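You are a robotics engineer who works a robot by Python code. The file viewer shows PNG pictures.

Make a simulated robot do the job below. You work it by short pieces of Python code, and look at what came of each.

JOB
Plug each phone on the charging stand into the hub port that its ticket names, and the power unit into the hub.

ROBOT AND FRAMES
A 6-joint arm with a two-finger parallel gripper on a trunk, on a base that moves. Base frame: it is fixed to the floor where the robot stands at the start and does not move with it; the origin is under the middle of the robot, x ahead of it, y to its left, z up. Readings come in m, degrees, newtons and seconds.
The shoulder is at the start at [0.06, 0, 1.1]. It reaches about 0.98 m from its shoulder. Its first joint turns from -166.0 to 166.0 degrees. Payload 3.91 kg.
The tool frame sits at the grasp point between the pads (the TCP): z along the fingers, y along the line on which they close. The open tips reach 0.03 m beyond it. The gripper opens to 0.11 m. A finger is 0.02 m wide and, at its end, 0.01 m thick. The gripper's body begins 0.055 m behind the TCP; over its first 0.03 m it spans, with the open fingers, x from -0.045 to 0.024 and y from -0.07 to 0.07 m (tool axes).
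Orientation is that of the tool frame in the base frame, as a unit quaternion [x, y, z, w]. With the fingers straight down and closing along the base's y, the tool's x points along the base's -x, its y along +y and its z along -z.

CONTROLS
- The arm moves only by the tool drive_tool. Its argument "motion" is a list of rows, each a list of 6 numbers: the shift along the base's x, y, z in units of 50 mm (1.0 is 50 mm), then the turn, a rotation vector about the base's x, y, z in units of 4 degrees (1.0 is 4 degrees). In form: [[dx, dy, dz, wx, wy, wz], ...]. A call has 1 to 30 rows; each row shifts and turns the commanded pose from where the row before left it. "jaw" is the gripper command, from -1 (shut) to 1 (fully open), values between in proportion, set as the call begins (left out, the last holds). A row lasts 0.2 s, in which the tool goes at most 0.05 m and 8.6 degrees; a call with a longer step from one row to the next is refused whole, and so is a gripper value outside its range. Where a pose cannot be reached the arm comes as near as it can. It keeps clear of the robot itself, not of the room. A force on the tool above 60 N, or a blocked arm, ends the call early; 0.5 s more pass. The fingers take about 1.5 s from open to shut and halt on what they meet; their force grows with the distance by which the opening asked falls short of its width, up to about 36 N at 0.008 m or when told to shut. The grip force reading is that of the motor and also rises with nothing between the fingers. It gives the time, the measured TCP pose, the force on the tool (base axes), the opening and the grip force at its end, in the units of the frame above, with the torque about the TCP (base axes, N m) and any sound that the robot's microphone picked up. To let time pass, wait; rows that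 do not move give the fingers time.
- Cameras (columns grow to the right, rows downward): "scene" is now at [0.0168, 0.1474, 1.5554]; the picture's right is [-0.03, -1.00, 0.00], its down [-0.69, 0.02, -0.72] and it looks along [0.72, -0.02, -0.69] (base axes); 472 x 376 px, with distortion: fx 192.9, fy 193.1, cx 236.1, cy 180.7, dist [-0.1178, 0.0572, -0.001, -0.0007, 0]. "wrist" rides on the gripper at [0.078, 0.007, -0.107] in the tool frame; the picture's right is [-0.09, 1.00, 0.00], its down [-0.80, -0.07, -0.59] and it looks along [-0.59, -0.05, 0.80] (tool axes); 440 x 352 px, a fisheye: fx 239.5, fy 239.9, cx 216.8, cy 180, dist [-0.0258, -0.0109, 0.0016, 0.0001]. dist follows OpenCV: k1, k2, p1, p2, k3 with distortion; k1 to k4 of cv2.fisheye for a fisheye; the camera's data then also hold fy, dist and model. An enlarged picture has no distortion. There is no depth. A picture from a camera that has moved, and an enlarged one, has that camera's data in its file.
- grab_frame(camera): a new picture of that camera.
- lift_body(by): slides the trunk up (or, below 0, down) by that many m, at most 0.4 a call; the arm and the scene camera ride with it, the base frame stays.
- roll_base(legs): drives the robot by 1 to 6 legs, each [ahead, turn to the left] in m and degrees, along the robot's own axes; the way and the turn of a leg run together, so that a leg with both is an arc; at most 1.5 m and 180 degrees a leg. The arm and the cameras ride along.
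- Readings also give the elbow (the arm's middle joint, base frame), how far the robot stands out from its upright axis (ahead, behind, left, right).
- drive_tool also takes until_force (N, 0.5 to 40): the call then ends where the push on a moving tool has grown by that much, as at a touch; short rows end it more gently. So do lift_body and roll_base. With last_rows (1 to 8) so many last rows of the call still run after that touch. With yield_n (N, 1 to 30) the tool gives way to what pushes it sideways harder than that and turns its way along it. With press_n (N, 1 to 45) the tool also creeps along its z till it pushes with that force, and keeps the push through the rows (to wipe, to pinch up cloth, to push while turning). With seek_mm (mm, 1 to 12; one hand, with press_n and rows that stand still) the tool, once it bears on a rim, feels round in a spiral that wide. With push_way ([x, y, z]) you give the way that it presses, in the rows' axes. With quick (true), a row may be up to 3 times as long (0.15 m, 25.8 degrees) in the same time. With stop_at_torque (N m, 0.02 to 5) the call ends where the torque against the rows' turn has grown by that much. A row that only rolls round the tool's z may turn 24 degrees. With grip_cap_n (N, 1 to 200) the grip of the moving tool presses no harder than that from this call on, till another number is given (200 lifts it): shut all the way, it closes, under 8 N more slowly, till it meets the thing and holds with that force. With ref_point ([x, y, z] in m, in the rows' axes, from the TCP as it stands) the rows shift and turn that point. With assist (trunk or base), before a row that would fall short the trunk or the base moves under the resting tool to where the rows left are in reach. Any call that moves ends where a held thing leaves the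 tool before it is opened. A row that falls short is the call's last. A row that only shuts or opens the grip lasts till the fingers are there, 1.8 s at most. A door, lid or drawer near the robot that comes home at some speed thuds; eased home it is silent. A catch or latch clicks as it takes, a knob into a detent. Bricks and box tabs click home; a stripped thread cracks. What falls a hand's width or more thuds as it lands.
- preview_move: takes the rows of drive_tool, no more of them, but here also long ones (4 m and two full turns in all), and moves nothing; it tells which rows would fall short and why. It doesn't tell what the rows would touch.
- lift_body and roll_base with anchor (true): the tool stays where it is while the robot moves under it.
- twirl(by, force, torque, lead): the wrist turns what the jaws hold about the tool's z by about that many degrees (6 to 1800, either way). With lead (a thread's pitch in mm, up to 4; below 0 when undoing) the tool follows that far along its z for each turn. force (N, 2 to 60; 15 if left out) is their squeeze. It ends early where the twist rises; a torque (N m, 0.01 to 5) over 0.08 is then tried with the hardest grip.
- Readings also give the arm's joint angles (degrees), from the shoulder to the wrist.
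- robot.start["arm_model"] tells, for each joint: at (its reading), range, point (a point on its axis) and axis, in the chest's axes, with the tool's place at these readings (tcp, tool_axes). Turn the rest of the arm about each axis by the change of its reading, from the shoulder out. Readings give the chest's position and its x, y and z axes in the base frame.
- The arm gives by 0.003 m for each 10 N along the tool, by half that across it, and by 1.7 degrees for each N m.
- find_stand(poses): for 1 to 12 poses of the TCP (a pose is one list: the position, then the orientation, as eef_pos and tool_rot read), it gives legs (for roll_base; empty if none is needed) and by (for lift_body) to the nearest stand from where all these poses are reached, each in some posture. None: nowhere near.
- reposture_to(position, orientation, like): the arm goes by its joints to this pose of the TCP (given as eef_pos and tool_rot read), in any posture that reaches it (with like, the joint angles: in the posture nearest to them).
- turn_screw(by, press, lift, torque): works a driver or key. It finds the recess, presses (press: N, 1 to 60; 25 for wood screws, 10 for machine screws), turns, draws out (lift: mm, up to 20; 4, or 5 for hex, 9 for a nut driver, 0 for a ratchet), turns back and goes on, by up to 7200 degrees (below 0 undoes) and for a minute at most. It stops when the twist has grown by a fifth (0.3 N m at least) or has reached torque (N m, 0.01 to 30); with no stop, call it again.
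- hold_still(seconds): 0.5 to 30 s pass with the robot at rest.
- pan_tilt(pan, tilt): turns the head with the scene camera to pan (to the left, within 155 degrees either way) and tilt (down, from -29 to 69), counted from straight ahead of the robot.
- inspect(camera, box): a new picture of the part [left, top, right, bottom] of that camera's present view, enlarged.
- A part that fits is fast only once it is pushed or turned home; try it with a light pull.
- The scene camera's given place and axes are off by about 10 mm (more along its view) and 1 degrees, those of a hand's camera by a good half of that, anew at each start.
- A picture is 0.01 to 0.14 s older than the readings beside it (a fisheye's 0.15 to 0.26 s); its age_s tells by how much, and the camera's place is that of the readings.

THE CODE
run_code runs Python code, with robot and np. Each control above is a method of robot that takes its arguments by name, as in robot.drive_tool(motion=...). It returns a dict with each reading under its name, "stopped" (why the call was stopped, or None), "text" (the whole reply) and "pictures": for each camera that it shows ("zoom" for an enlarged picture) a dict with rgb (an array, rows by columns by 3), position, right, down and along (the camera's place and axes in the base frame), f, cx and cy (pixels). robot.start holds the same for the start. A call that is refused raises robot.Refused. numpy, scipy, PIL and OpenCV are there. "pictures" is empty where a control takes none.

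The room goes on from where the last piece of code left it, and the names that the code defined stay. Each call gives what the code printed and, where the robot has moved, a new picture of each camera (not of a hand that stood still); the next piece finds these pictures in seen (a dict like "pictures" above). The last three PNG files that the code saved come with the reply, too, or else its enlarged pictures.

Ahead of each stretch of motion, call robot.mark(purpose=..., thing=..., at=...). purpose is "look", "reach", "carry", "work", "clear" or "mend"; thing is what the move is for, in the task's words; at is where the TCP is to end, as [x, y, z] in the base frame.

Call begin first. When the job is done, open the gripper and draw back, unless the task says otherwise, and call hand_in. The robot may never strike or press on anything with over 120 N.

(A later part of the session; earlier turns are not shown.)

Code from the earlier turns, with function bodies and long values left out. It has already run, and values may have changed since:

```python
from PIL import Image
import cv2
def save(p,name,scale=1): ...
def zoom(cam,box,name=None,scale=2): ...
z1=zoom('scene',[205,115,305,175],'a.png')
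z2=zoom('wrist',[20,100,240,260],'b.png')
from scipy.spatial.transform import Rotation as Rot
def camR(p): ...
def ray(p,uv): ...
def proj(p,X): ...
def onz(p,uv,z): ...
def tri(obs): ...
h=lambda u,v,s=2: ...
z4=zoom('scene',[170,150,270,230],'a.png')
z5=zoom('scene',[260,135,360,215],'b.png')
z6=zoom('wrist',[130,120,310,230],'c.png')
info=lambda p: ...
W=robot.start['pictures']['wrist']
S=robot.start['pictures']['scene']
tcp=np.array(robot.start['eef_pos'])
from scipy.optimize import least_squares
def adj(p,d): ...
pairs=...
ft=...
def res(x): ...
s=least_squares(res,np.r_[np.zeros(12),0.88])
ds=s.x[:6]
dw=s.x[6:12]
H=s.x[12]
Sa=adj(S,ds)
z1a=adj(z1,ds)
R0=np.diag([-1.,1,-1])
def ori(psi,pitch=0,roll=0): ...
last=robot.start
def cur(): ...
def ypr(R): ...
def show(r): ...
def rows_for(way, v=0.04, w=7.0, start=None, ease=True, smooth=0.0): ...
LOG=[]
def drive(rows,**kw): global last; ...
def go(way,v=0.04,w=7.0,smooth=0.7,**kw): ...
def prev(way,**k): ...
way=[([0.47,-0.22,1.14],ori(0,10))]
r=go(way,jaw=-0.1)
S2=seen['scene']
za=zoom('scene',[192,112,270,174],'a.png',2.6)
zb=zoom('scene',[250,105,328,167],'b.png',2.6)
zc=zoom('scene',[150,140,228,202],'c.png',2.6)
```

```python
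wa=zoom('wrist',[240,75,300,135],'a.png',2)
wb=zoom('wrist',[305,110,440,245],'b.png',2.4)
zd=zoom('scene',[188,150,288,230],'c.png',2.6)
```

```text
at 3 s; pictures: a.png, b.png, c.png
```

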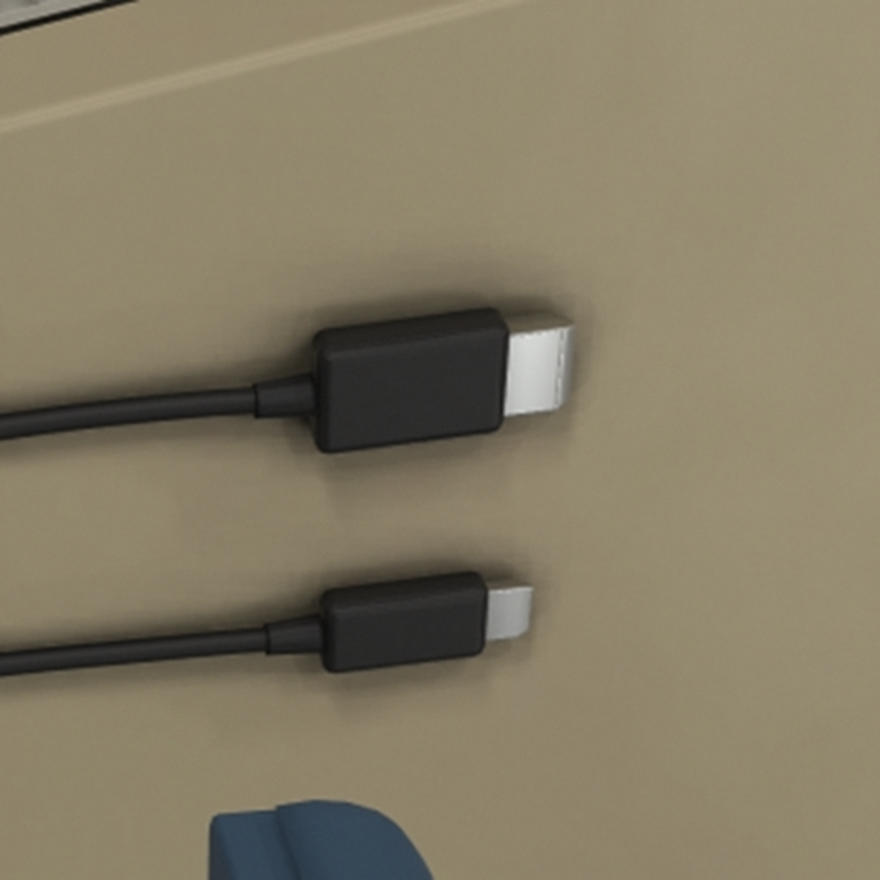

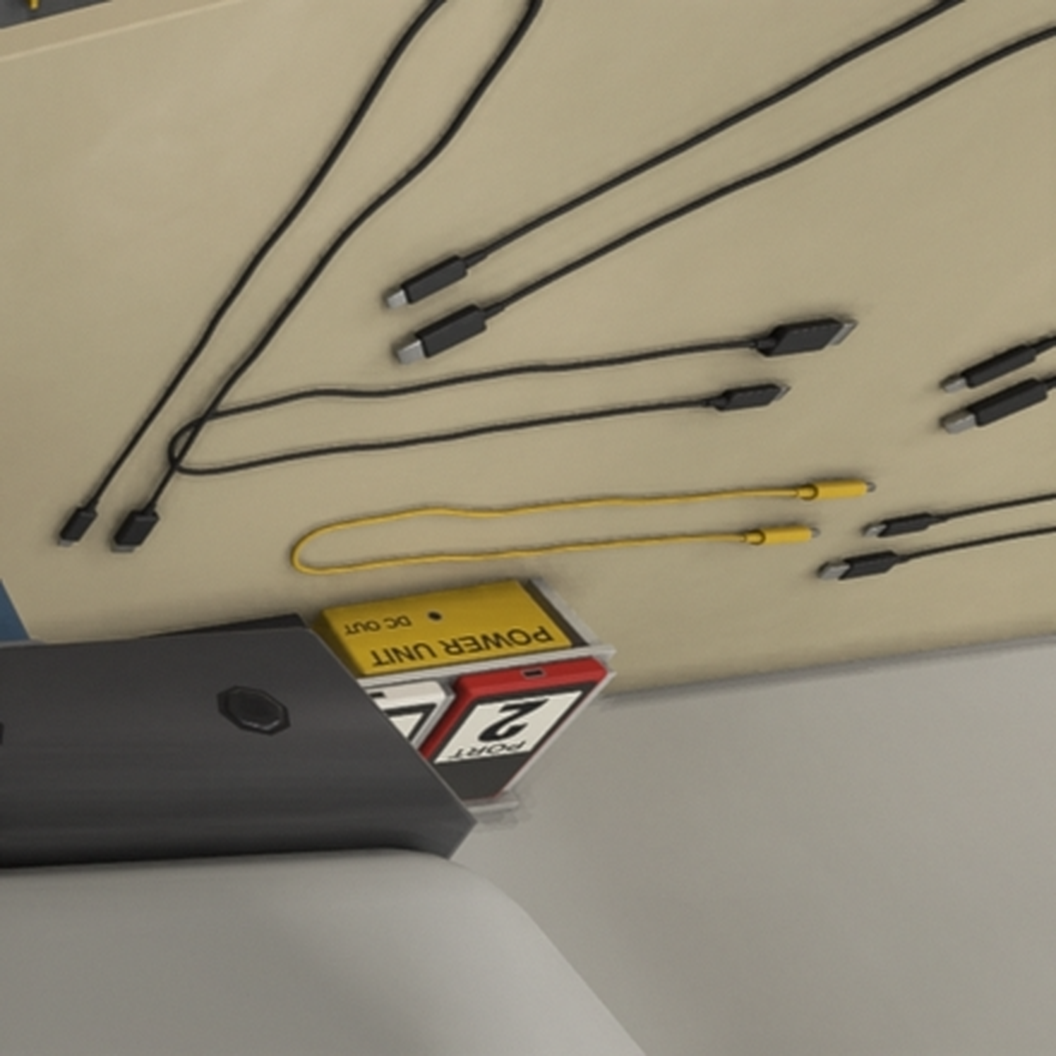

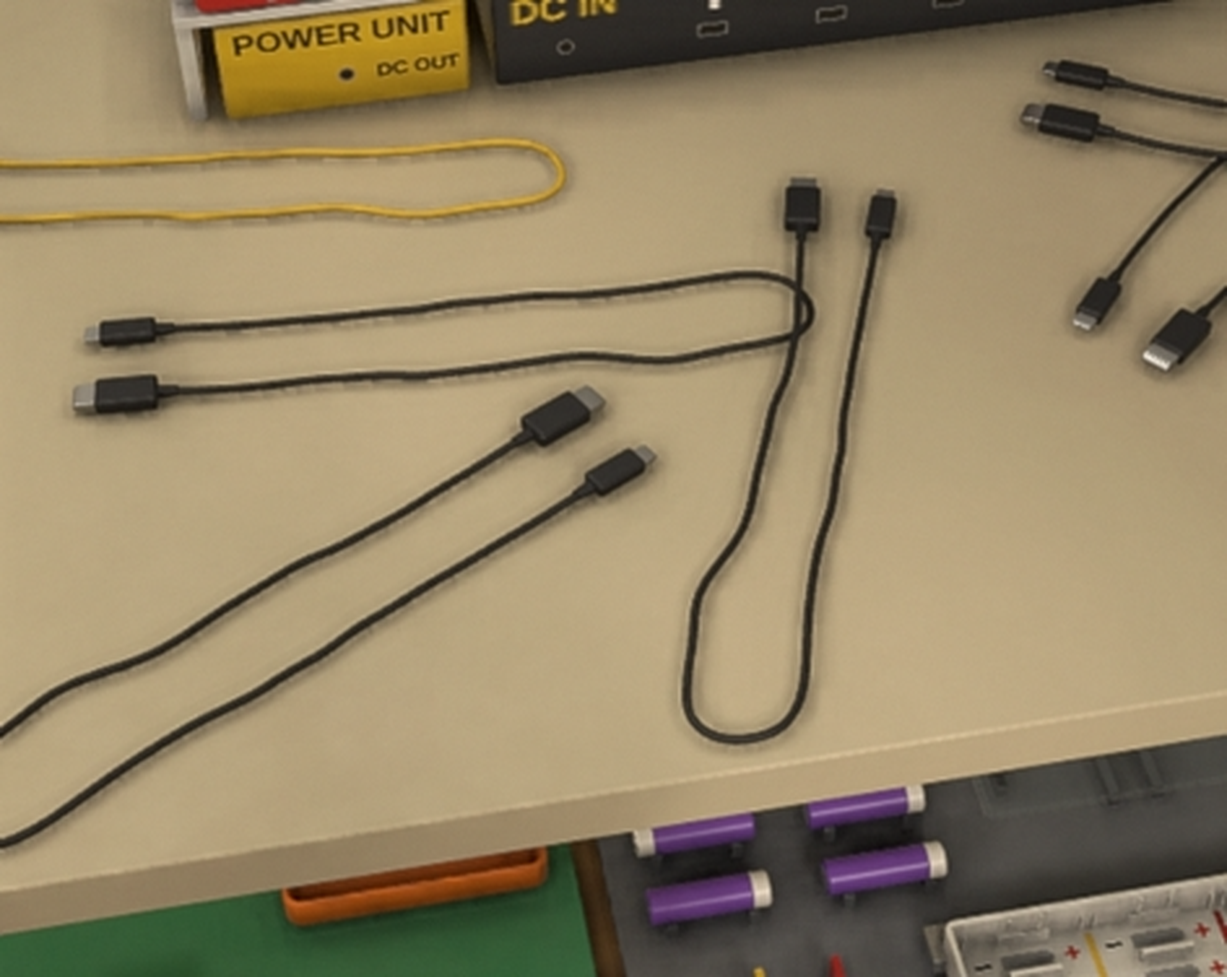

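```python
s26=lambda u,v:h(u,v,2.6); s24=lambda u,v:h(u,v,2.4)
OBS={ # name: list of (cam, pic, uv, sigma)
 'K5C':[('s',zd,s26(617,471)),('w',z6,h(283,529)),('w',wb,s24(434,276))],
 'K5A':[('s',zd,s26(557,417)),('w',z6,h(337,570)),('w',wb,s24(450,331))],
 'K6A':[('s',zd,s26(127,394)),('w',z6,h(679,576)),('w',wb,s24(803,337))],
 'K6C':[('s',zd,s26(128,331)),('w',wb,s24(749,396))],
 'K4A':[('s',zd,s26(803,209)),('w',wb,s24(137,525))],
 'K4C':[('s',zd,s26(881,216)),('w',wb,s24(78,522))],
 'K1A':[('s',z5,h(329,570)),('w',z2,h(364,445)),('w',wa,h(410,380))],
 'K1C':[('s',z5,h(307,516)),('w',wa,h(404,622))],
 'K7A':[('s',zc,s26(348,561)),('w',wb,s24(1009,403))],
 'K7C':[('s',zc,s26(415,613)),('w',wb,s24(999,364))],
 'K8A':[('s',zc,s26(311,316)),('w',wb,s24(869,565))],
 'K8C':[('s',zc,s26(313,381)),('w',wb,s24(909,524))],
 'Y1':[('s',zc,s26(496,443)),('w',wb,s24(840,489))],
 'Y2':[('s',zc,s26(514,373)),('w',wb,s24(786,536))],
 'DCO':[('s',za,s26(382,696)),('w',wb,s24(434,616))],
 'P1':[('s',za,s26(296,596)),('w',wb,s24(533,673))],
}
names=list(OBS)
def res(x):
    ds,dw,hh=x[:6],x[6:12],x[12]; r=[]; X=x[13:].reshape(-1,3)
    for n,Xi in zip(names,X):
        for c,p,uv in OBS[n]:
            r+=list((proj(adj(p,ds if c=='s' else dw),Xi)-uv)/0.7)
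        if n[0] in 'KY': r.append((Xi[2]-hh)/0.001)
    for Xf,(a,ua),(b,ub) in ft:
        r+=list((proj(adj(a,ds),Xf)-ua)/5); r+=list((proj(adj(b,dw),Xf)-ub)/3)
    r+=list(ds/[.01,.01,.015,.017,.017,.017])+list(dw/[.005,.005,.008,.009,.009,.009])
    return np.array(r)
x0=np.r_[ds,dw,H,np.concatenate([onz(adj(OBS[n][0][1],ds),OBS[n][0][2],H) for n in names])]
s=least_squares(res,x0); print(s.x[:13], np.sqrt(np.mean(s.fun**2)))
C=np.linalg.inv(s.jac.T@s.jac); print('sd',np.sqrt(np.diag(C))[:13])
ds=s.x[:6];dw=s.x[6:12];H=s.x[12];PT=dict(zip(names,s.x[13:].reshape(-1,3)))
for n in names: print(n,PT[n])
# hub face plane
bl=onz(adj(za,ds),s26(577,711),H-0.004); br=onz(adj(zb,ds),s26(992,656),H-0.004); print(bl,br,np.degrees(np.arctan2(br[0]-bl[0],bl[1]-br[1])))
```

```text
[-0.0048  0.0099 -0.006  -0.0331 -0.0184  0.0034 -0.0014  0.0039 -0.0003 -0.0063  0.0106 -0.0011  0.8584] 0.515755364704678
sd [0.0041 0.0037 0.0038 0.0054 0.005  0.0019 0.0014 0.0016 0.0034 0.0052 0.0021 0.0019 0.0034]
K5C [0.6322 0.1414 0.8581]
K5A [0.6631 0.1652 0.8581]
K6A [0.6822 0.3439 0.8586]
K6C [0.7199 0.3479 0.858 ]
K4A [0.7876 0.0538 0.8583]
K4C [0.7824 0.0189 0.8578]
K1A [ 0.5748 -0.1292  0.8589]
K1C [ 0.6129 -0.1264  0.8585]
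K7A [0.737  0.4925 0.8583]
K7C [0.7112 0.4643 0.8577]
K8A [0.8707 0.5357 0.8578]
K8C [0.8327 0.5263 0.858 ]
Y1 [0.7945 0.4527 0.8594]
Y2 [0.8331 0.4534 0.8594]
DCO [0.876  0.2621 0.872 ]
P1 [0.8713 0.2879 0.9213]
[0.8867 0.1914 0.8544] [ 0.9748 -0.3426  0.8544] 9.371972400248422
at 3 s; pictures: none, as the robot has not moved
```

```python
TH=9.0
def axes(th):
    a=np.radians(th); return np.array([np.cos(a),np.sin(a),0]),np.array([-np.sin(a),np.cos(a),0])
eS,eT=axes(TH); eZ=np.array([0,0,1.])
def st(X): X=np.array(X); return np.stack([X@eS,X@eT,X[...,2]],-1)
def xy(s,t,z): return s*eS+t*eT+z*eZ
def ons(p,uv,s):
    d=ray(p,uv);o=p['position']; return o+d*(s-o@eS)/(d@eS)
print(st(bl),st(br),st(PT['DCO']),st(PT['P1']))
zaa=adj(za,ds);zba=adj(zb,ds)
for n,p,uv in [('DCO',zaa,(382,696)),('DCI',zaa,(663,662)),('H1',zaa,(851,638)),('H2',zaa,(1002,619)),('H3',zaa,(1152,600)),('H2',zba,(91,733)),('H3',zba,(237,715)),('H4',zba,(380,696)),('H5',zba,(522,679)),('H6',zba,(663,661)),('H7',zba,(802,644)),('H8',zba,(939,627)),
  ('P1',zaa,(296,596)),('P2',zaa,(537,566)),('P3',zaa,(774,538)),('P4',zaa,(1008,510)),('P5',zba,(318,599)),('P6',zba,(537,573)),('P7',zba,(750,547)),('P8',zba,(961,522))]:
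    print(n,st(ons(p,s26(*uv),0.906)))
ZT=0.8545
def topview(pics,srange,trange,z,res=0.001,name=None,grid=0.05):
    ss=np.arange(srange[1],srange[0],-res); tt=np.arange(trange[1],trange[0],-res)
    Sg,Tg=np.meshgrid(ss,tt,indexing='ij'); X=Sg[...,None]*eS+Tg[...,None]*eT+z*eZ
    out=np.zeros(Sg.shape+(3,),np.uint8)
    for p in pics:
        uv=proj(p,X.reshape(-1,3)).reshape(Sg.shape+(2,)).astype(np.float32)
        hh,ww=p['rgb'].shape[:2]; m=(uv[...,0]>=0)&(uv[...,0]<=ww-1)&(uv[...,1]>=0)&(uv[...,1]<=hh-1)&((X-p['position'])@p['along']>0.01)
        im=cv2.remap(p['rgb'],uv[...,0],uv[...,1],cv2.INTER_CUBIC); out[m]=im[m]
    if grid:
        for g in np.arange(np.ceil(srange[0]/grid)*grid,srange[1],grid):
            y=int(round((srange[1]-g)/res)); cv2.line(out,(0,y),(10,y),(255,0,0),1); cv2.putText(out,'%.3f'%g,(12,y+4),0,0.4,(255,0,0),1)
            for g2 in np.arange(np.ceil(trange[0]/grid)*grid,trange[1],grid):
                x=int(round((trange[1]-g2)/res)); cv2.circle(out,(x,y),1,(0,80,255),-1)
        for g in np.arange(np.ceil(trange[0]/grid)*grid,trange[1],grid):
            x=int(round((trange[1]-g)/res)); cv2.line(out,(x,0),(x,10),(255,0,0),1); cv2.putText(out,'%.3f'%g if grid<0.05 else '%.2f'%g,(x-18,24),0,0.4,(255,0,0),1)
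    if name: Image.fromarray(out).save(name)
    return out
tiles=[zoom('scene',b) for b in ([100,140,200,220],[170,150,270,230],[260,135,360,215],[192,112,292,192],[240,105,340,185])]
_=topview([adj(S2,ds)]+[adj(t,ds) for t in tiles],(0.45,1.0),(-0.58,0.72),ZT+0.003,name='a.png')
```

```text
[0.9057 0.0503 0.8544] [ 0.9092 -0.4909  0.8544] [0.9062 0.1219 0.872 ] [0.9056 0.148  0.9213]
DCO [0.906  0.1218 0.8721]
DCI [0.906  0.0172 0.8721]
H1 [ 0.906  -0.054   0.8726]
H2 [ 0.906  -0.1119  0.873 ]
H3 [ 0.906  -0.1701  0.8734]
H2 [ 0.906  -0.1122  0.873 ]
H3 [ 0.906  -0.1706  0.8731]
H4 [ 0.906  -0.2283  0.874 ]
H5 [ 0.906  -0.2864  0.8739]
H6 [ 0.906  -0.3446  0.8744]
H7 [ 0.906  -0.4028  0.8745]
H8 [ 0.906  -0.4606  0.8747]
P1 [0.906  0.148  0.9207]
P2 [0.906  0.0618 0.9215]
P3 [ 0.906  -0.0245  0.9217]
P4 [ 0.906  -0.1112  0.922 ]
P5 [ 0.906  -0.1974  0.9231]
P6 [ 0.906  -0.2839  0.9233]
P7 [ 0.906  -0.3694  0.9238]
P8 [ 0.906  -0.4557  0.924 ]
at 3 s; pictures: a.png
```

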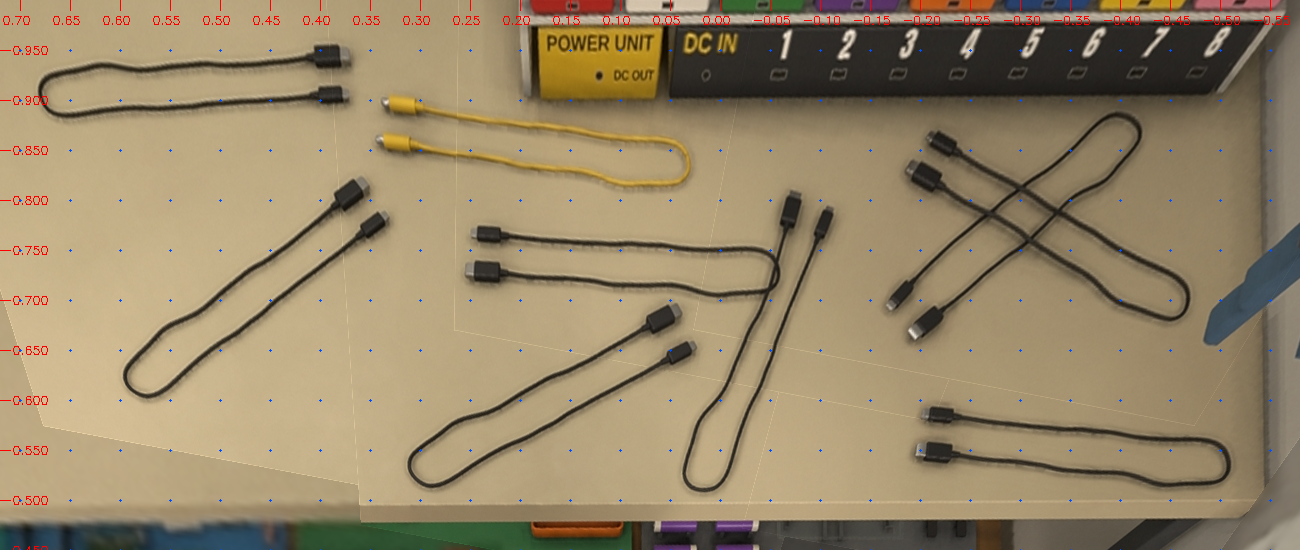

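```python
e1=zoom('scene',[200,205,340,290],'a.png',2.4)
e2=zoom('wrist',[130,0,350,100],'b.png',2.4)
e3=zoom('scene',[240,130,320,195],'c.png',2.4)
```

```text
at 3 s; pictures: a.png, b.png, c.png
```

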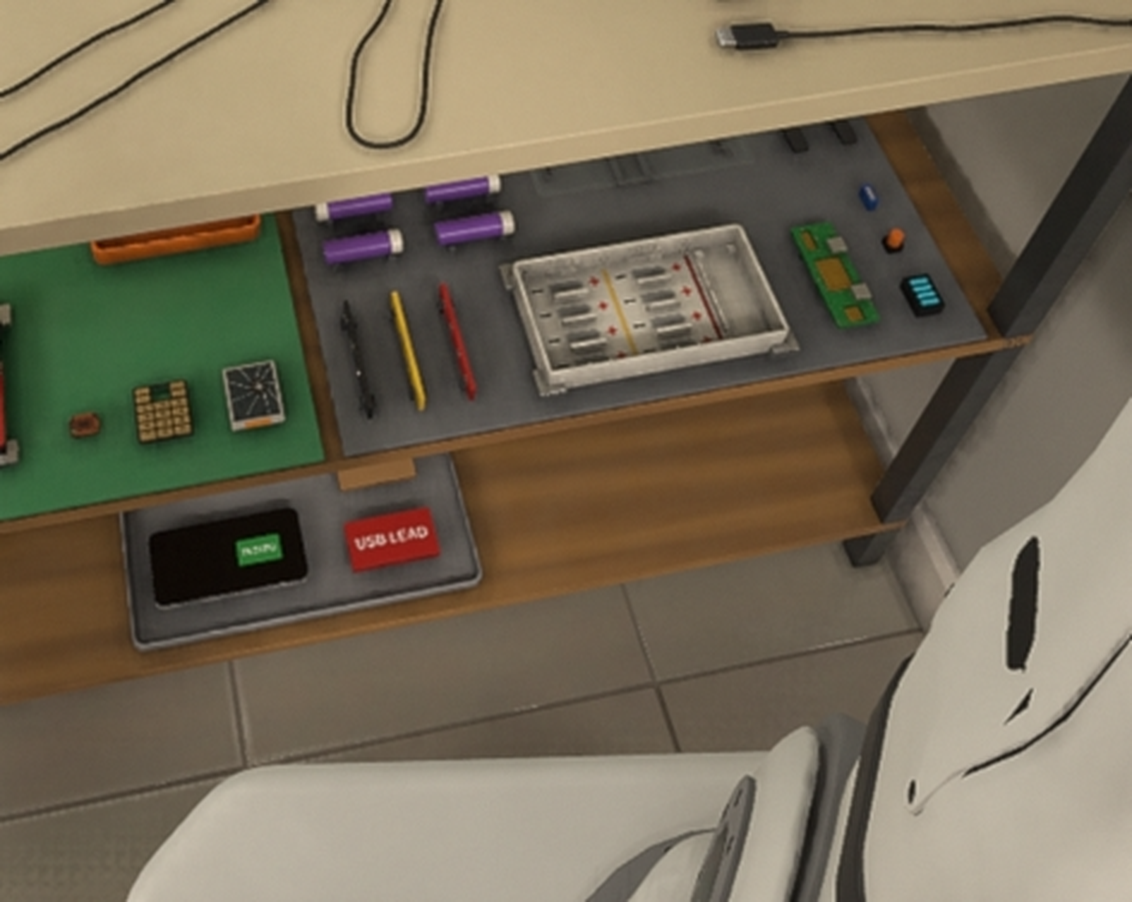

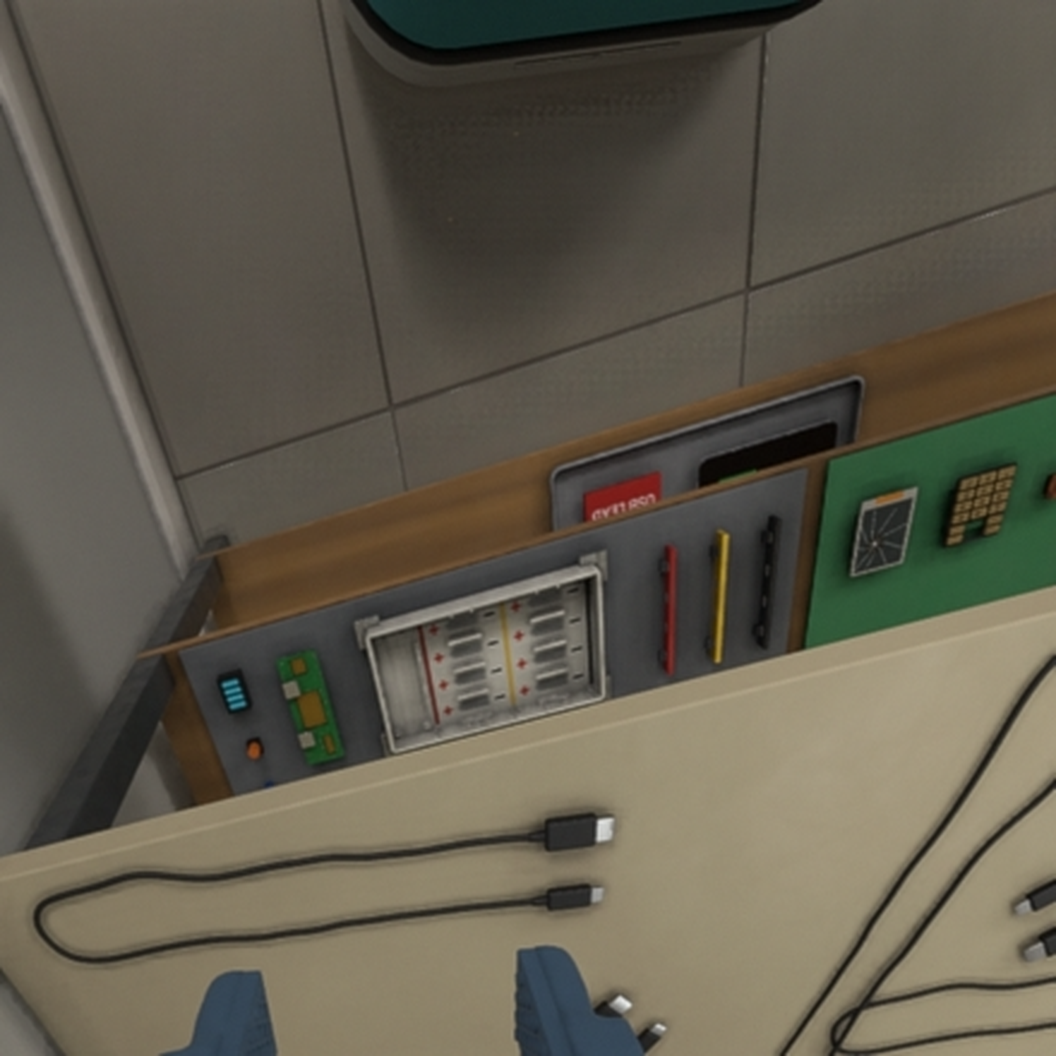

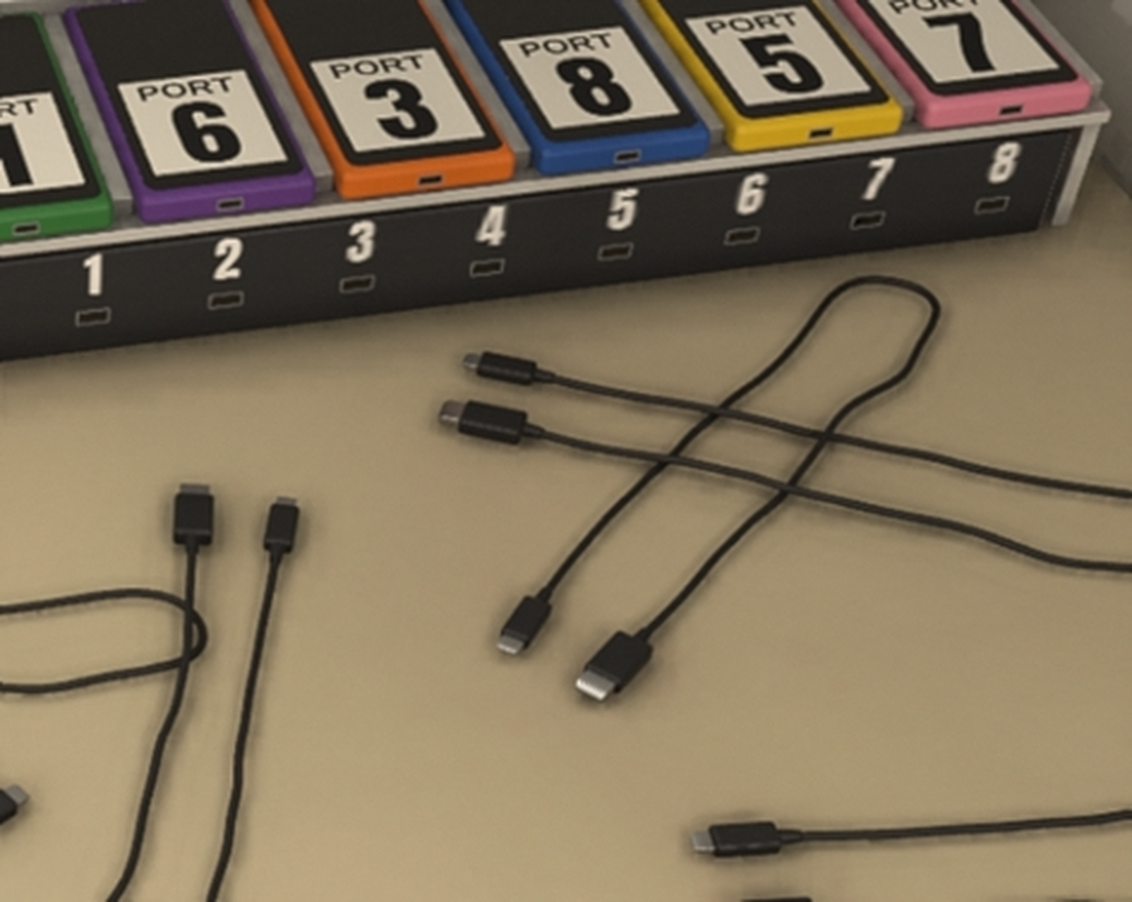

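```python
A=lambda p:adj(p,ds); B=lambda p:adj(p,dw)
for n,a,b in [('mid corner',(1028,337),(136,655)),('mat',(342,455),(808,468)),('low corner',(905,520),(228,548)),('tray',(480,580),(553,468)),('tile',(657,684),(391,407)),('foot',(860,568),(215,535))]:
    X,e=tri([(A(e1),s24(*a)),(B(e2),s24(*b))]); print(n,st(X),e)
for z in (0.1,0.2,0.3,0.4): print(z,onz(B(e2),s24(600,62),z),onz(B(e2),s24(600,47),z))
def tcp_for(s,t,z,psi,p=15,back=0.0):
    R=ori(psi+TH,p); return xy(s,t,z)-R.apply([0,0,0.027]),R
PS=[tcp_for(0.89,-0.461,0.872,0),tcp_for(0.89,-0.456,0.922,0),tcp_for(0.943,0.388,0.858,-90),tcp_for(0.905,0.39,0.858,-90),tcp_for(0.548,-0.215,0.858,90),tcp_for(0.68,-0.2,0.858,135)]
for sb,tb in [(0.2,0.0),(0.2,0.05),(0.22,0.06),(0.2,-0.05)]:
    sh=xy(sb+0.06,tb,1.1); print(sb,tb,[round(float(np.linalg.norm(p-R.apply([0,0,0.205])-sh)),3) for p,R in PS])
r=robot.find_stand(poses=[[float(v) for v in np.r_[p,R.as_quat()]] for p,R in PS]); print(r['text'])
```

```text
mid corner [ 0.5105 -0.5256  0.4527] [0.0021, 0.0021]
mat [0.5106 0.0394 0.4634] [0.0008, 0.0008]
low corner [ 0.4821 -0.4687  0.2059] [0.0097, 0.0097]
tray [ 0.5208 -0.0996  0.1165] [0.0018, 0.0018]
tile [ 0.4383 -0.2639 -0.0076] [0.0007, 0.0007]
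foot [ 0.5099 -0.5156 -0.0268] [0.0036, 0.0036]
0.1 [0.2559 0.0043 0.1   ] [0.248  0.0034 0.1   ]
0.2 [ 0.2667 -0.0151  0.2   ] [ 0.2595 -0.016   0.2   ]
0.3 [ 0.2775 -0.0345  0.3   ] [ 0.271  -0.0353  0.3   ]
0.4 [ 0.2883 -0.054   0.4   ] [ 0.2825 -0.0547  0.4   ]
0.2 0.0 [0.733, 0.731, 0.817, 0.787, 0.399, 0.522]
0.2 0.05 [0.765, 0.764, 0.791, 0.759, 0.435, 0.547]
0.22 0.06 [0.758, 0.756, 0.768, 0.737, 0.429, 0.536]
0.2 -0.05 [0.703, 0.701, 0.845, 0.816, 0.366, 0.501]
legs: None
by: None
at 3 s; pictures: scene, wrist
```

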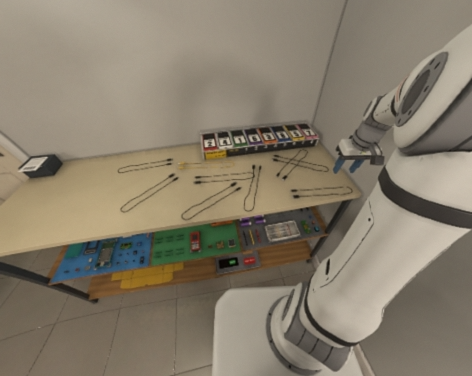

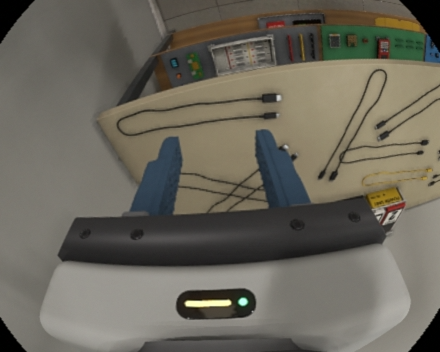

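```python
robot.mark(purpose='reach',thing='lead for hub port 5',at=[float(v) for v in xy(0.67,-0.236,1.138)])
last=robot.roll_base(legs=[[0.2,9.0]]); show(last); print(last['text']); print(st(last['eef_pos']))
```

```text
t 5.7 pos [ 0.6995 -0.132   1.1401] ypr [ 9.45  9.78 -0.12] F [0.0, -0.4, -0.4] T [0.0, -0.03, 0.0] gap 0.0495 0.0 stop None
time: 5.7
eef_pos: [0.6995, -0.132, 1.1401]
tool_rot: [-0.082, 0.993, 0.006, 0.085]
contact_force: [0.0, -0.4, -0.4]
torque: [0.0, -0.03, 0.0]
finger_gap: 0.0495
grip_force: 0.0
joint angles: [30.3, 8.3, 0.0, 111.2, 6.1, 52.2, -33.9]
elbow: [0.3472, -0.0168, 1.4908]
trunk travel left (down, up): [-0.525, 0.085]
robot x, y, heading: [0.2008, 0.0071, 9.2]
stands out: [0.505, 0.26, 0.263, 0.277]
chest position: [0.1995, 0.0102, 1.1004]
chest axes: [[0.987, 0.1608, 0.0002], [-0.1608, 0.987, 0.0], [-0.0002, 0.0, 1.0]]
head pan, tilt: [-1.6, 43.6]
[ 0.6702 -0.2398  1.1401]
at 6 s; pictures: scene, wrist
```

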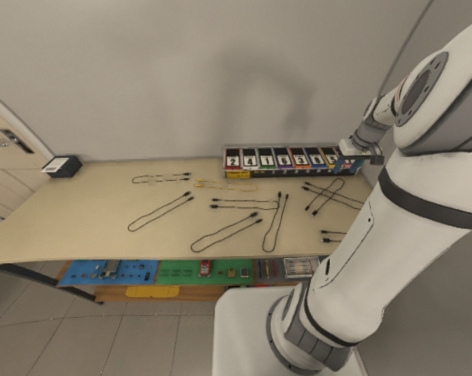

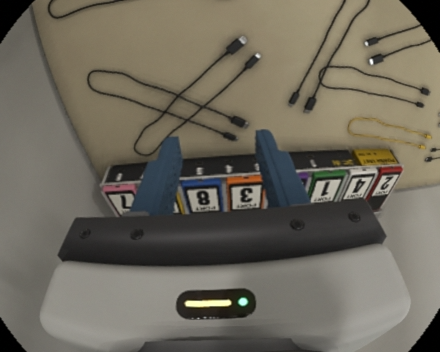

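```python
W3=seen['wrist'];S3=seen['scene'];R3=last
w3a=zoom('wrist',[180,105,260,185],'a.png',2.4)
w3b=zoom('wrist',[205,20,285,100],'b.png',2.4)
w3c=zoom('wrist',[280,85,410,215],'c.png',2.4)
w3d=zoom('wrist',[95,110,185,200])
w3e=zoom('wrist',[350,20,440,110])
```

```text
at 6 s; pictures: a.png, b.png, c.png
```

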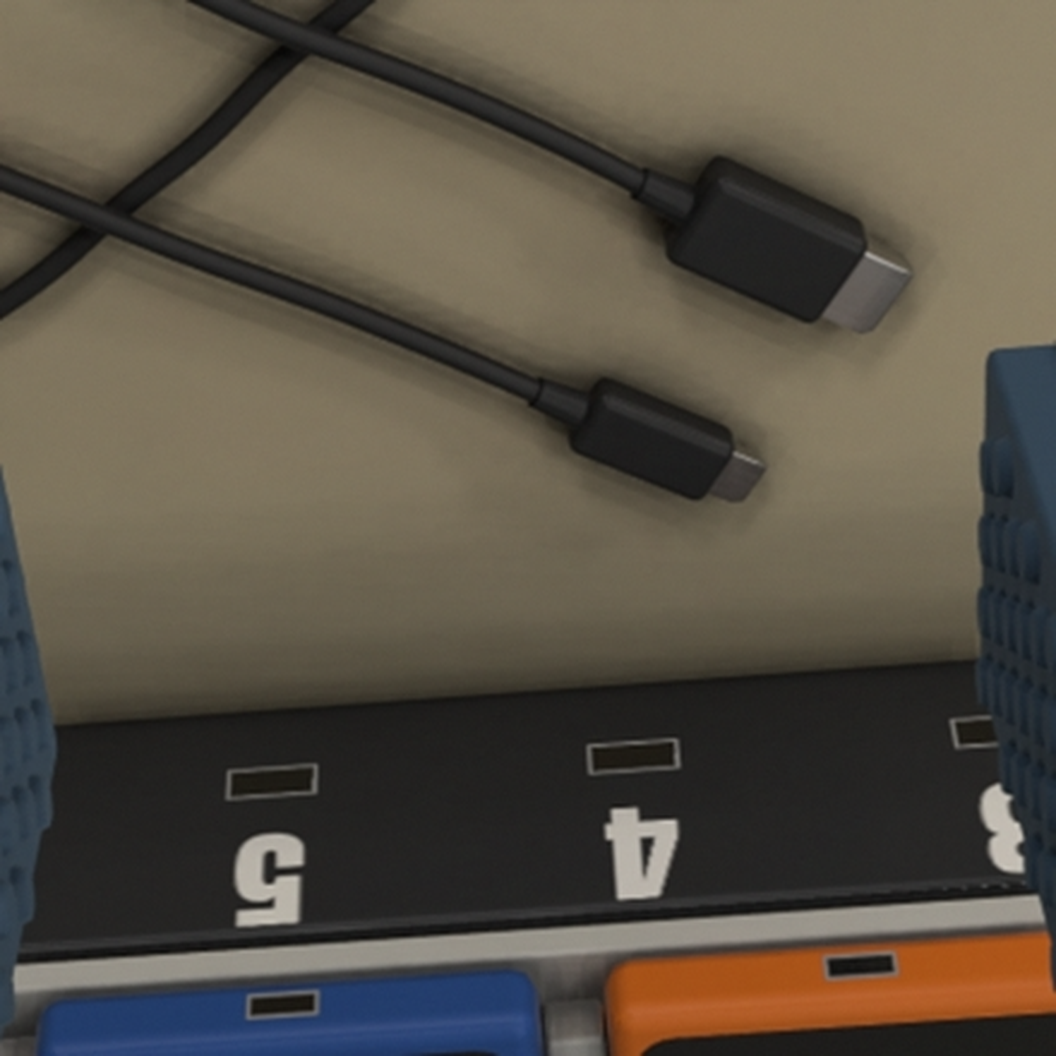

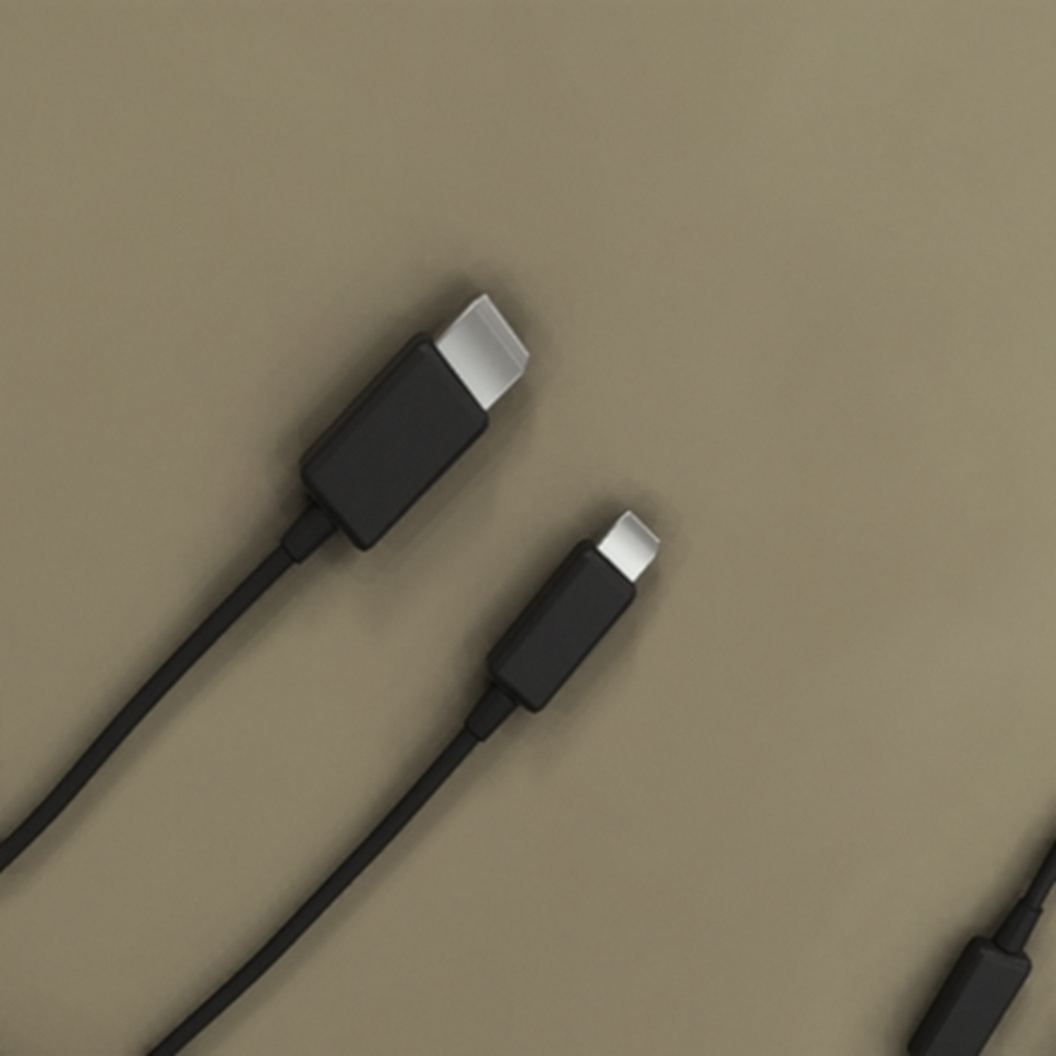

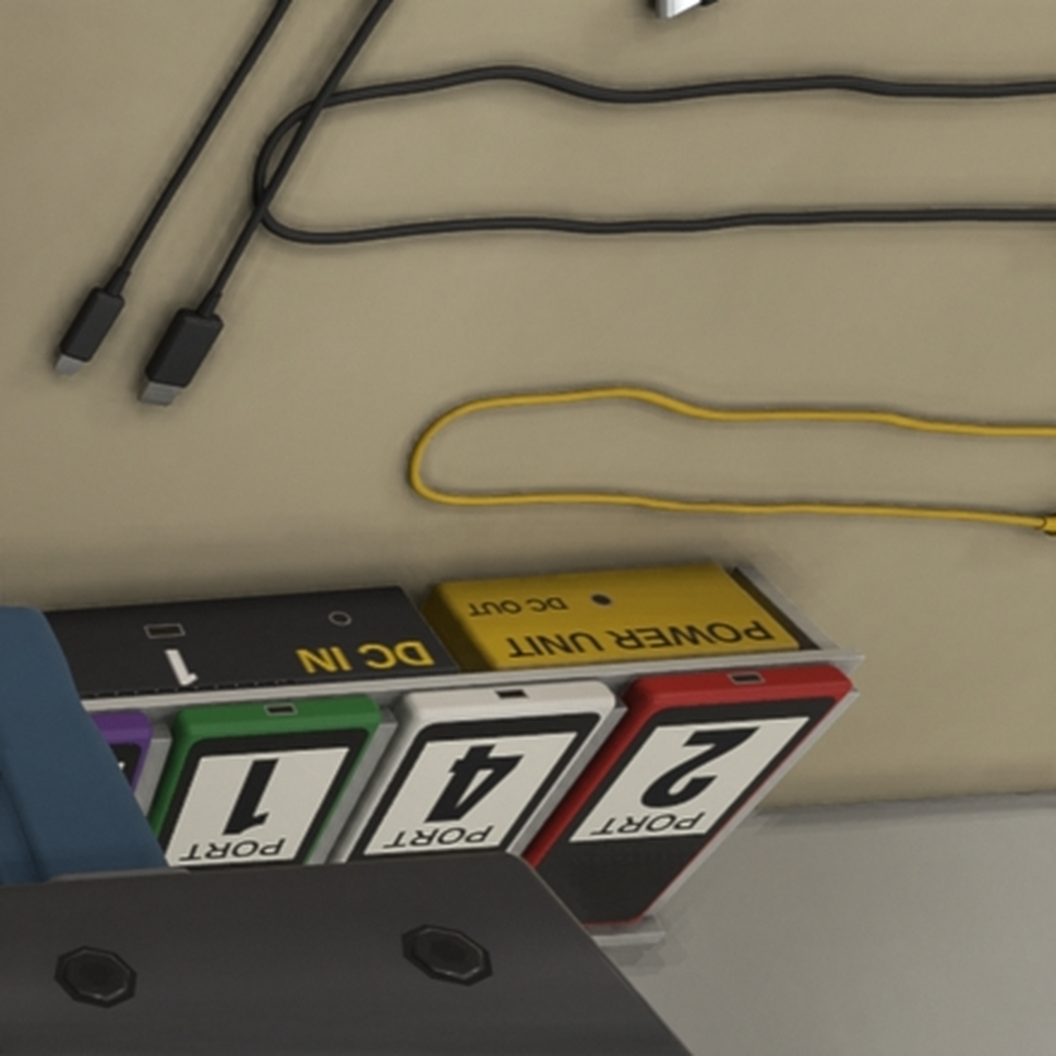

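```python
from scipy.ndimage import map_coordinates, gaussian_filter
def faceview(p,s,tc,zc,wt=0.03,wz=0.02,res=0.0001):
    tt=np.arange(tc+wt/2,tc-wt/2,-res); zz=np.arange(zc+wz/2,zc-wz/2,-res)
    Z,T=np.meshgrid(zz,tt,indexing='ij'); X=s*eS+T[...,None]*eT+Z[...,None]*eZ
    uv=proj(p,X.reshape(-1,3)).reshape(Z.shape+(2,)).astype(np.float32)
    return cv2.remap(p['rgb'],uv[...,0],uv[...,1],cv2.INTER_CUBIC),tt,zz
p=B(w3a)
for uv in [(272,782),(633,756),(283,1004),(861,966)]: print(st(ons(p,s24(*uv),0.906)))
for uv in [(100,724),(900,664)]: print(st(onz(p,s24(*uv),ZT)))
p=B(w3c)
for uv in [(165,631),(340,619),(601,599),(282,709),(511,693),(745,678)]: print(st(ons(p,s24(*uv),0.906)))
for uv in [(60,609),(400,587),(720,565)]: print(st(onz(p,s24(*uv),ZT)))
hi1=zoom('wrist',[190,150,240,200])
im,tt,zz=faceview(B(hi1),0.906,-0.26,0.895,0.10,0.075,0.0001); Image.fromarray(im).save('a.png'); print(tt[0],zz[0])
hi2=zoom('wrist',[220,28,270,78])
_=topview([B(hi2)],(0.65,0.73),(-0.24,-0.15),ZT+0.007,0.0001,'b.png',0.01)
```

```text
[ 0.906  -0.2871  0.8746]
[ 0.906  -0.2287  0.874 ]
[ 0.906  -0.284   0.9241]
[ 0.906  -0.1972  0.9236]
[ 0.9087 -0.317   0.8545]
[ 0.9071 -0.1836  0.8545]
[ 0.906  -0.0523  0.8725]
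[0.906  0.0197 0.8721]
[0.906  0.1262 0.8703]
[ 0.906  -0.0223  0.9217]
[0.906  0.0648 0.9208]
[0.906  0.1521 0.9206]
[ 0.9057 -0.0915  0.8545]
[0.9059 0.0517 0.8545]
[0.9055 0.1833 0.8545]
-0.21000000000000002 0.9325
at 6 s; pictures: a.png, b.png
```

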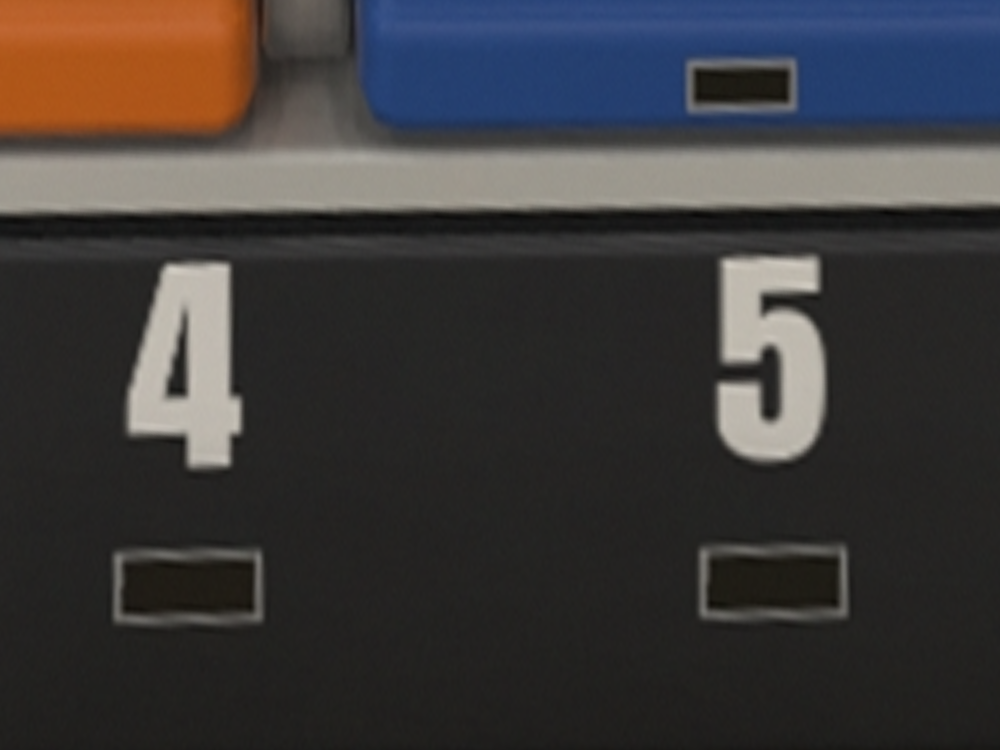

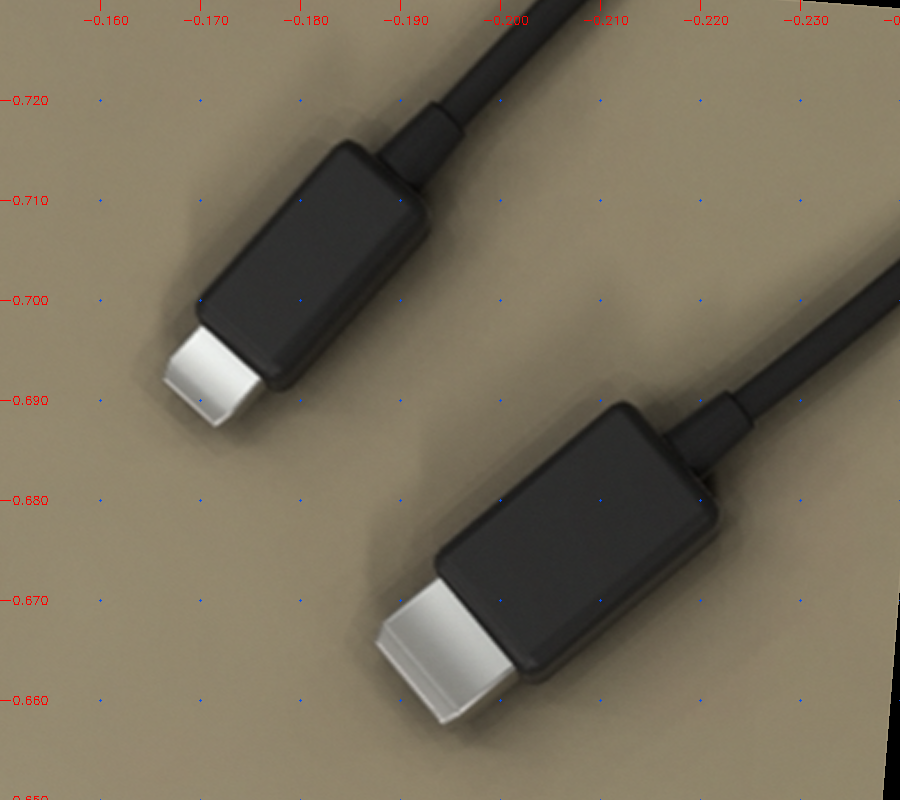

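```python
from scipy.spatial import ConvexHull
DIM={'A':dict(L=0.025,W=0.016,T=0.008,r=0.0012,l=0.009,w=0.012,t=0.0045,c=0.0008),
     'C':dict(L=0.023,W=0.011,T=0.006,r=0.0012,l=0.0065,w=0.0083,t=0.0026,c=0.0006)}
# plug frame: origin at centre of body's front face, x forward, z up
sph=np.array([[np.cos(a)*np.cos(b),np.sin(a)*np.cos(b),np.sin(b)] for a in np.radians(np.arange(0,360,22.5)) for b in np.radians([-90,-67.5,-45,-22.5,0,22.5,45,67.5,90])])
def parts(D):
    r=D['r']
    if D.get('round'):
        an=np.radians(np.arange(0,360,10)); ring=lambda x,R:np.c_[np.full(len(an),x),R*np.cos(an),R*np.sin(an)]
        body=np.r_[ring(0,D['W']/2-r),ring(-r,D['W']/2),ring(-D['L']+r,D['W']/2),ring(-D['L'],D['W']/2-r)]
        tip=np.r_[ring(0,D['w']/2),ring(D['l']-D['c'],D['w']/2),ring(D['l'],D['w']/2-D['c'])]
    else:
        body=np.concatenate([np.array([x,y*(D['W']/2-r),z*(D['T']/2-r)])+r*sph for x in(-r,-D['L']+r) for y in(1,-1) for z in(1,-1)])
        tip=np.array([[x,y*(D['w']/2-c),z*(D['t']/2-c)] for x,c in((0,0),(D['l']-1.5*D['c'],0),(D['l'],D['c'])) for y in(1,-1) for z in(1,-1)])
    an=np.radians(np.arange(0,360,30))
    cab=np.concatenate([np.c_[np.full(12,x),0.0032*np.cos(an),0.0032*np.sin(an)] for x in(-D['L'],-D['L']-0.02)])
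    return body,tip,cab
def hull(p,X):
    u=proj(p,X); return u[ConvexHull(u).vertices]   # ccw
def hull_samples(Hh,step=2.0):
    Q=np.r_[Hh,Hh[:1]]; d=np.diff(Q,axis=0); L=np.linalg.norm(d,axis=1); c=np.r_[0,np.cumsum(L)]
    s=np.arange(0,c[-1],step); i=np.searchsorted(c,s,side='right')-1; t=d[i]/L[i,None]
    return Q[i]+t*(s-c[i])[:,None], np.c_[t[:,1],-t[:,0]]
def sdist(Hh,U):
    Q=np.r_[Hh,Hh[:1]]; d=np.diff(Q,axis=0); n=np.c_[d[:,1],-d[:,0]]; n/=np.linalg.norm(n,axis=1)[:,None]+1e-12
    return ((U[:,None,:]-Hh[None])*n[None]).sum(-1).max(1)
def gray(p): return p['rgb'].astype(float).mean(2)
def bluemask(p,dil=5):
    a=gaussian_filter(p['rgb'].astype(float),(1.5,1.5,0)); m=(a[...,2]>a[...,0]*1.3+4)
    return cv2.dilate(m.astype(np.uint8),np.ones((dil,dil),np.uint8))>0
def edges(G,U,N,rng,sign,mask=None,mins=2.0):
    o=np.arange(-rng,rng+.01,0.25); P=U[:,None,:]+o[None,:,None]*N[:,None,:]
    v=map_coordinates(G,[P[...,1],P[...,0]],order=1,mode='nearest'); g=np.gradient(v,0.25,axis=1)
    g=np.abs(g) if sign==0 else g*sign
    g=gaussian_filter(g,(0,2)); k=g.argmax(1); ar=np.arange(len(U)); ok=(k>0)&(k<len(o)-1)&(g[ar,k]>mins)
    k=np.clip(k,1,len(o)-2); a,b,c=g[ar,k-1],g[ar,k],g[ar,k+1]; off=o[k]+0.25*np.clip((a-c)/(2*(a-2*b+c)-1e-9),-1,1)
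    E=U+off[:,None]*N; hh,ww=G.shape; ok&=(E[:,0]>2)&(E[:,0]<ww-3)&(E[:,1]>2)&(E[:,1]<hh-3)
    if mask is not None: ok&=~mask[np.clip(E[:,1].astype(int),0,hh-1),np.clip(E[:,0].astype(int),0,ww-1)]
    return E[ok]
def fit_shape(p,model,x0,scale,prior=None,rngs=(14,8,4,2.5),usetip=False,usebody=True,tipsign=0):
    # model(x)->(origin,Rot,D)
    G=gaussian_filter(gray(p),0.6); bm=bluemask(p); x=np.array(x0,float); x0=np.array(x0,float); scale=np.array(scale,float)
    if model(x)[2].get('round'): G=gaussian_filter(p['rgb'][...,2].astype(float)-p['rgb'][...,0]*0.75,0.6)*2
    def hs(x):
        o,R,D=model(x); return [hull(p,o+R.apply(q)) for q in parts(D)]
    for rng in rngs:
        hb,ht,hc=hs(x); Eb=Et=np.zeros((0,2))
        if usebody:
            U,N=hull_samples(hb); k=(sdist(ht,U)>2)&(sdist(hc,U)>2); Eb=edges(G,U[k],N[k],rng,1,bm)
        if usetip:
            U,N=hull_samples(ht,1.5); k=(sdist(hb,U)>3); Et=edges(gaussian_filter(gray(p),0.6),U[k],N[k],rng,tipsign,bm)
        def f(y):
            hb,ht,hc=hs(x0+y*scale); r=np.r_[sdist(hb,Eb),sdist(ht,Et)]
            return np.r_[r,(y*scale/np.array(prior)) if prior is not None else []]
        s=least_squares(f,(x-x0)/scale,loss='soft_l1' if rng>5 else 'cauchy',f_scale=0.7,diff_step=None,jac='3-point',max_nfev=25); x=x0+s.x*scale
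    n=len(Eb)+len(Et)
    return x,dict(n=n,med=round(float(np.median(np.abs(s.fun[:n]))),2) if n else None,E=np.r_[Eb,Et],hulls=hs(x))
def overlay(p,inf,name,sc=2,gamma=0.8,extra=()):
    im=cv2.resize((255*(p['rgb']/255.)**gamma).astype(np.uint8),None,fx=sc,fy=sc,interpolation=cv2.INTER_CUBIC)
    T=lambda U:np.round(((np.array(U)+.5)*sc-.5)*16).astype(np.int32)
    if inf:
        for Hh in inf['hulls'][:2]: cv2.polylines(im,[T(Hh)],True,(0,255,0),1,cv2.LINE_AA,4)
        for e in inf.get('E',[]): cv2.circle(im,tuple(int(v) for v in T(e)),14,(255,0,0),-1,cv2.LINE_AA,4)
    for Hh in extra: cv2.polylines(im,[T(Hh)],True,(0,255,255),1,cv2.LINE_AA,4)
    if name: Image.fromarray(im).save(name)
    return im
def prot(psi,pitch=0,roll=0): return Rot.from_euler('ZYX',[psi,-pitch,roll],degrees=True)
def wzoom(X,half=37,cam='wrist'):
    full=robot.grab_frame(camera=cam)['pictures'][cam]; u,v=proj(adj(full,dw if cam=='wrist' else ds),X)
    hh,ww=full['rgb'].shape[:2]; u=min(max(u,half),ww-half); v=min(max(v,half),hh-half)
    return zoom(cam,[int(round(u-half)),int(round(v-half)),int(round(u+half)),int(round(v+half))])
# size fit: centre s,t,psi,L,W,T,r,l
for kind,p,c in [('A',hi2,(0.6762,-0.2075,132)),('C',hi2,(0.7035,-0.181,140)),('A',w3a,(0.822,-0.208,57)),('C',w3a,(0.855,-0.222,58))]:
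    D0=DIM[kind]
    def model(x):
        D=dict(D0,L=x[3],W=x[4],T=x[5],r=x[6]); R=prot(TH+x[2]); return xy(x[0],x[1],ZT+D['T']/2)+R.apply([D['L']/2,0,0]),R,D
    x,inf=fit_shape(B(p),model,[*c,D0['L'],D0['W'],D0['T'],D0['r']],[1e-3,1e-3,2,1e-3,1e-3,1e-3,1e-3],rngs=(14,14,8,4,2.5))
    print(kind,x[:3],x[3:]*1000,inf['n'],inf['med'])
    overlay(p,inf,{'Ah':'a.png','Aw':'b.png','Cw':'c.png'}.get(kind+('h' if p is hi2 else 'w')))
```

```text
A [  0.6763  -0.2076 129.9384] [25.9385 15.9541  8.3286  1.8303] 145 0.08
C [  0.7043  -0.1809 137.897 ] [23.9294 11.7406  7.6307  1.9002] 121 0.09
A [ 0.8218 -0.206  58.5142] [25.8787 16.0634  8.0093  2.0178] 83 0.05
C [ 0.8556 -0.2234 59.1543] [23.8817 11.9956  7.2257  2.1028] 67 0.06
at 6 s; pictures: a.png, b.png, c.png
```

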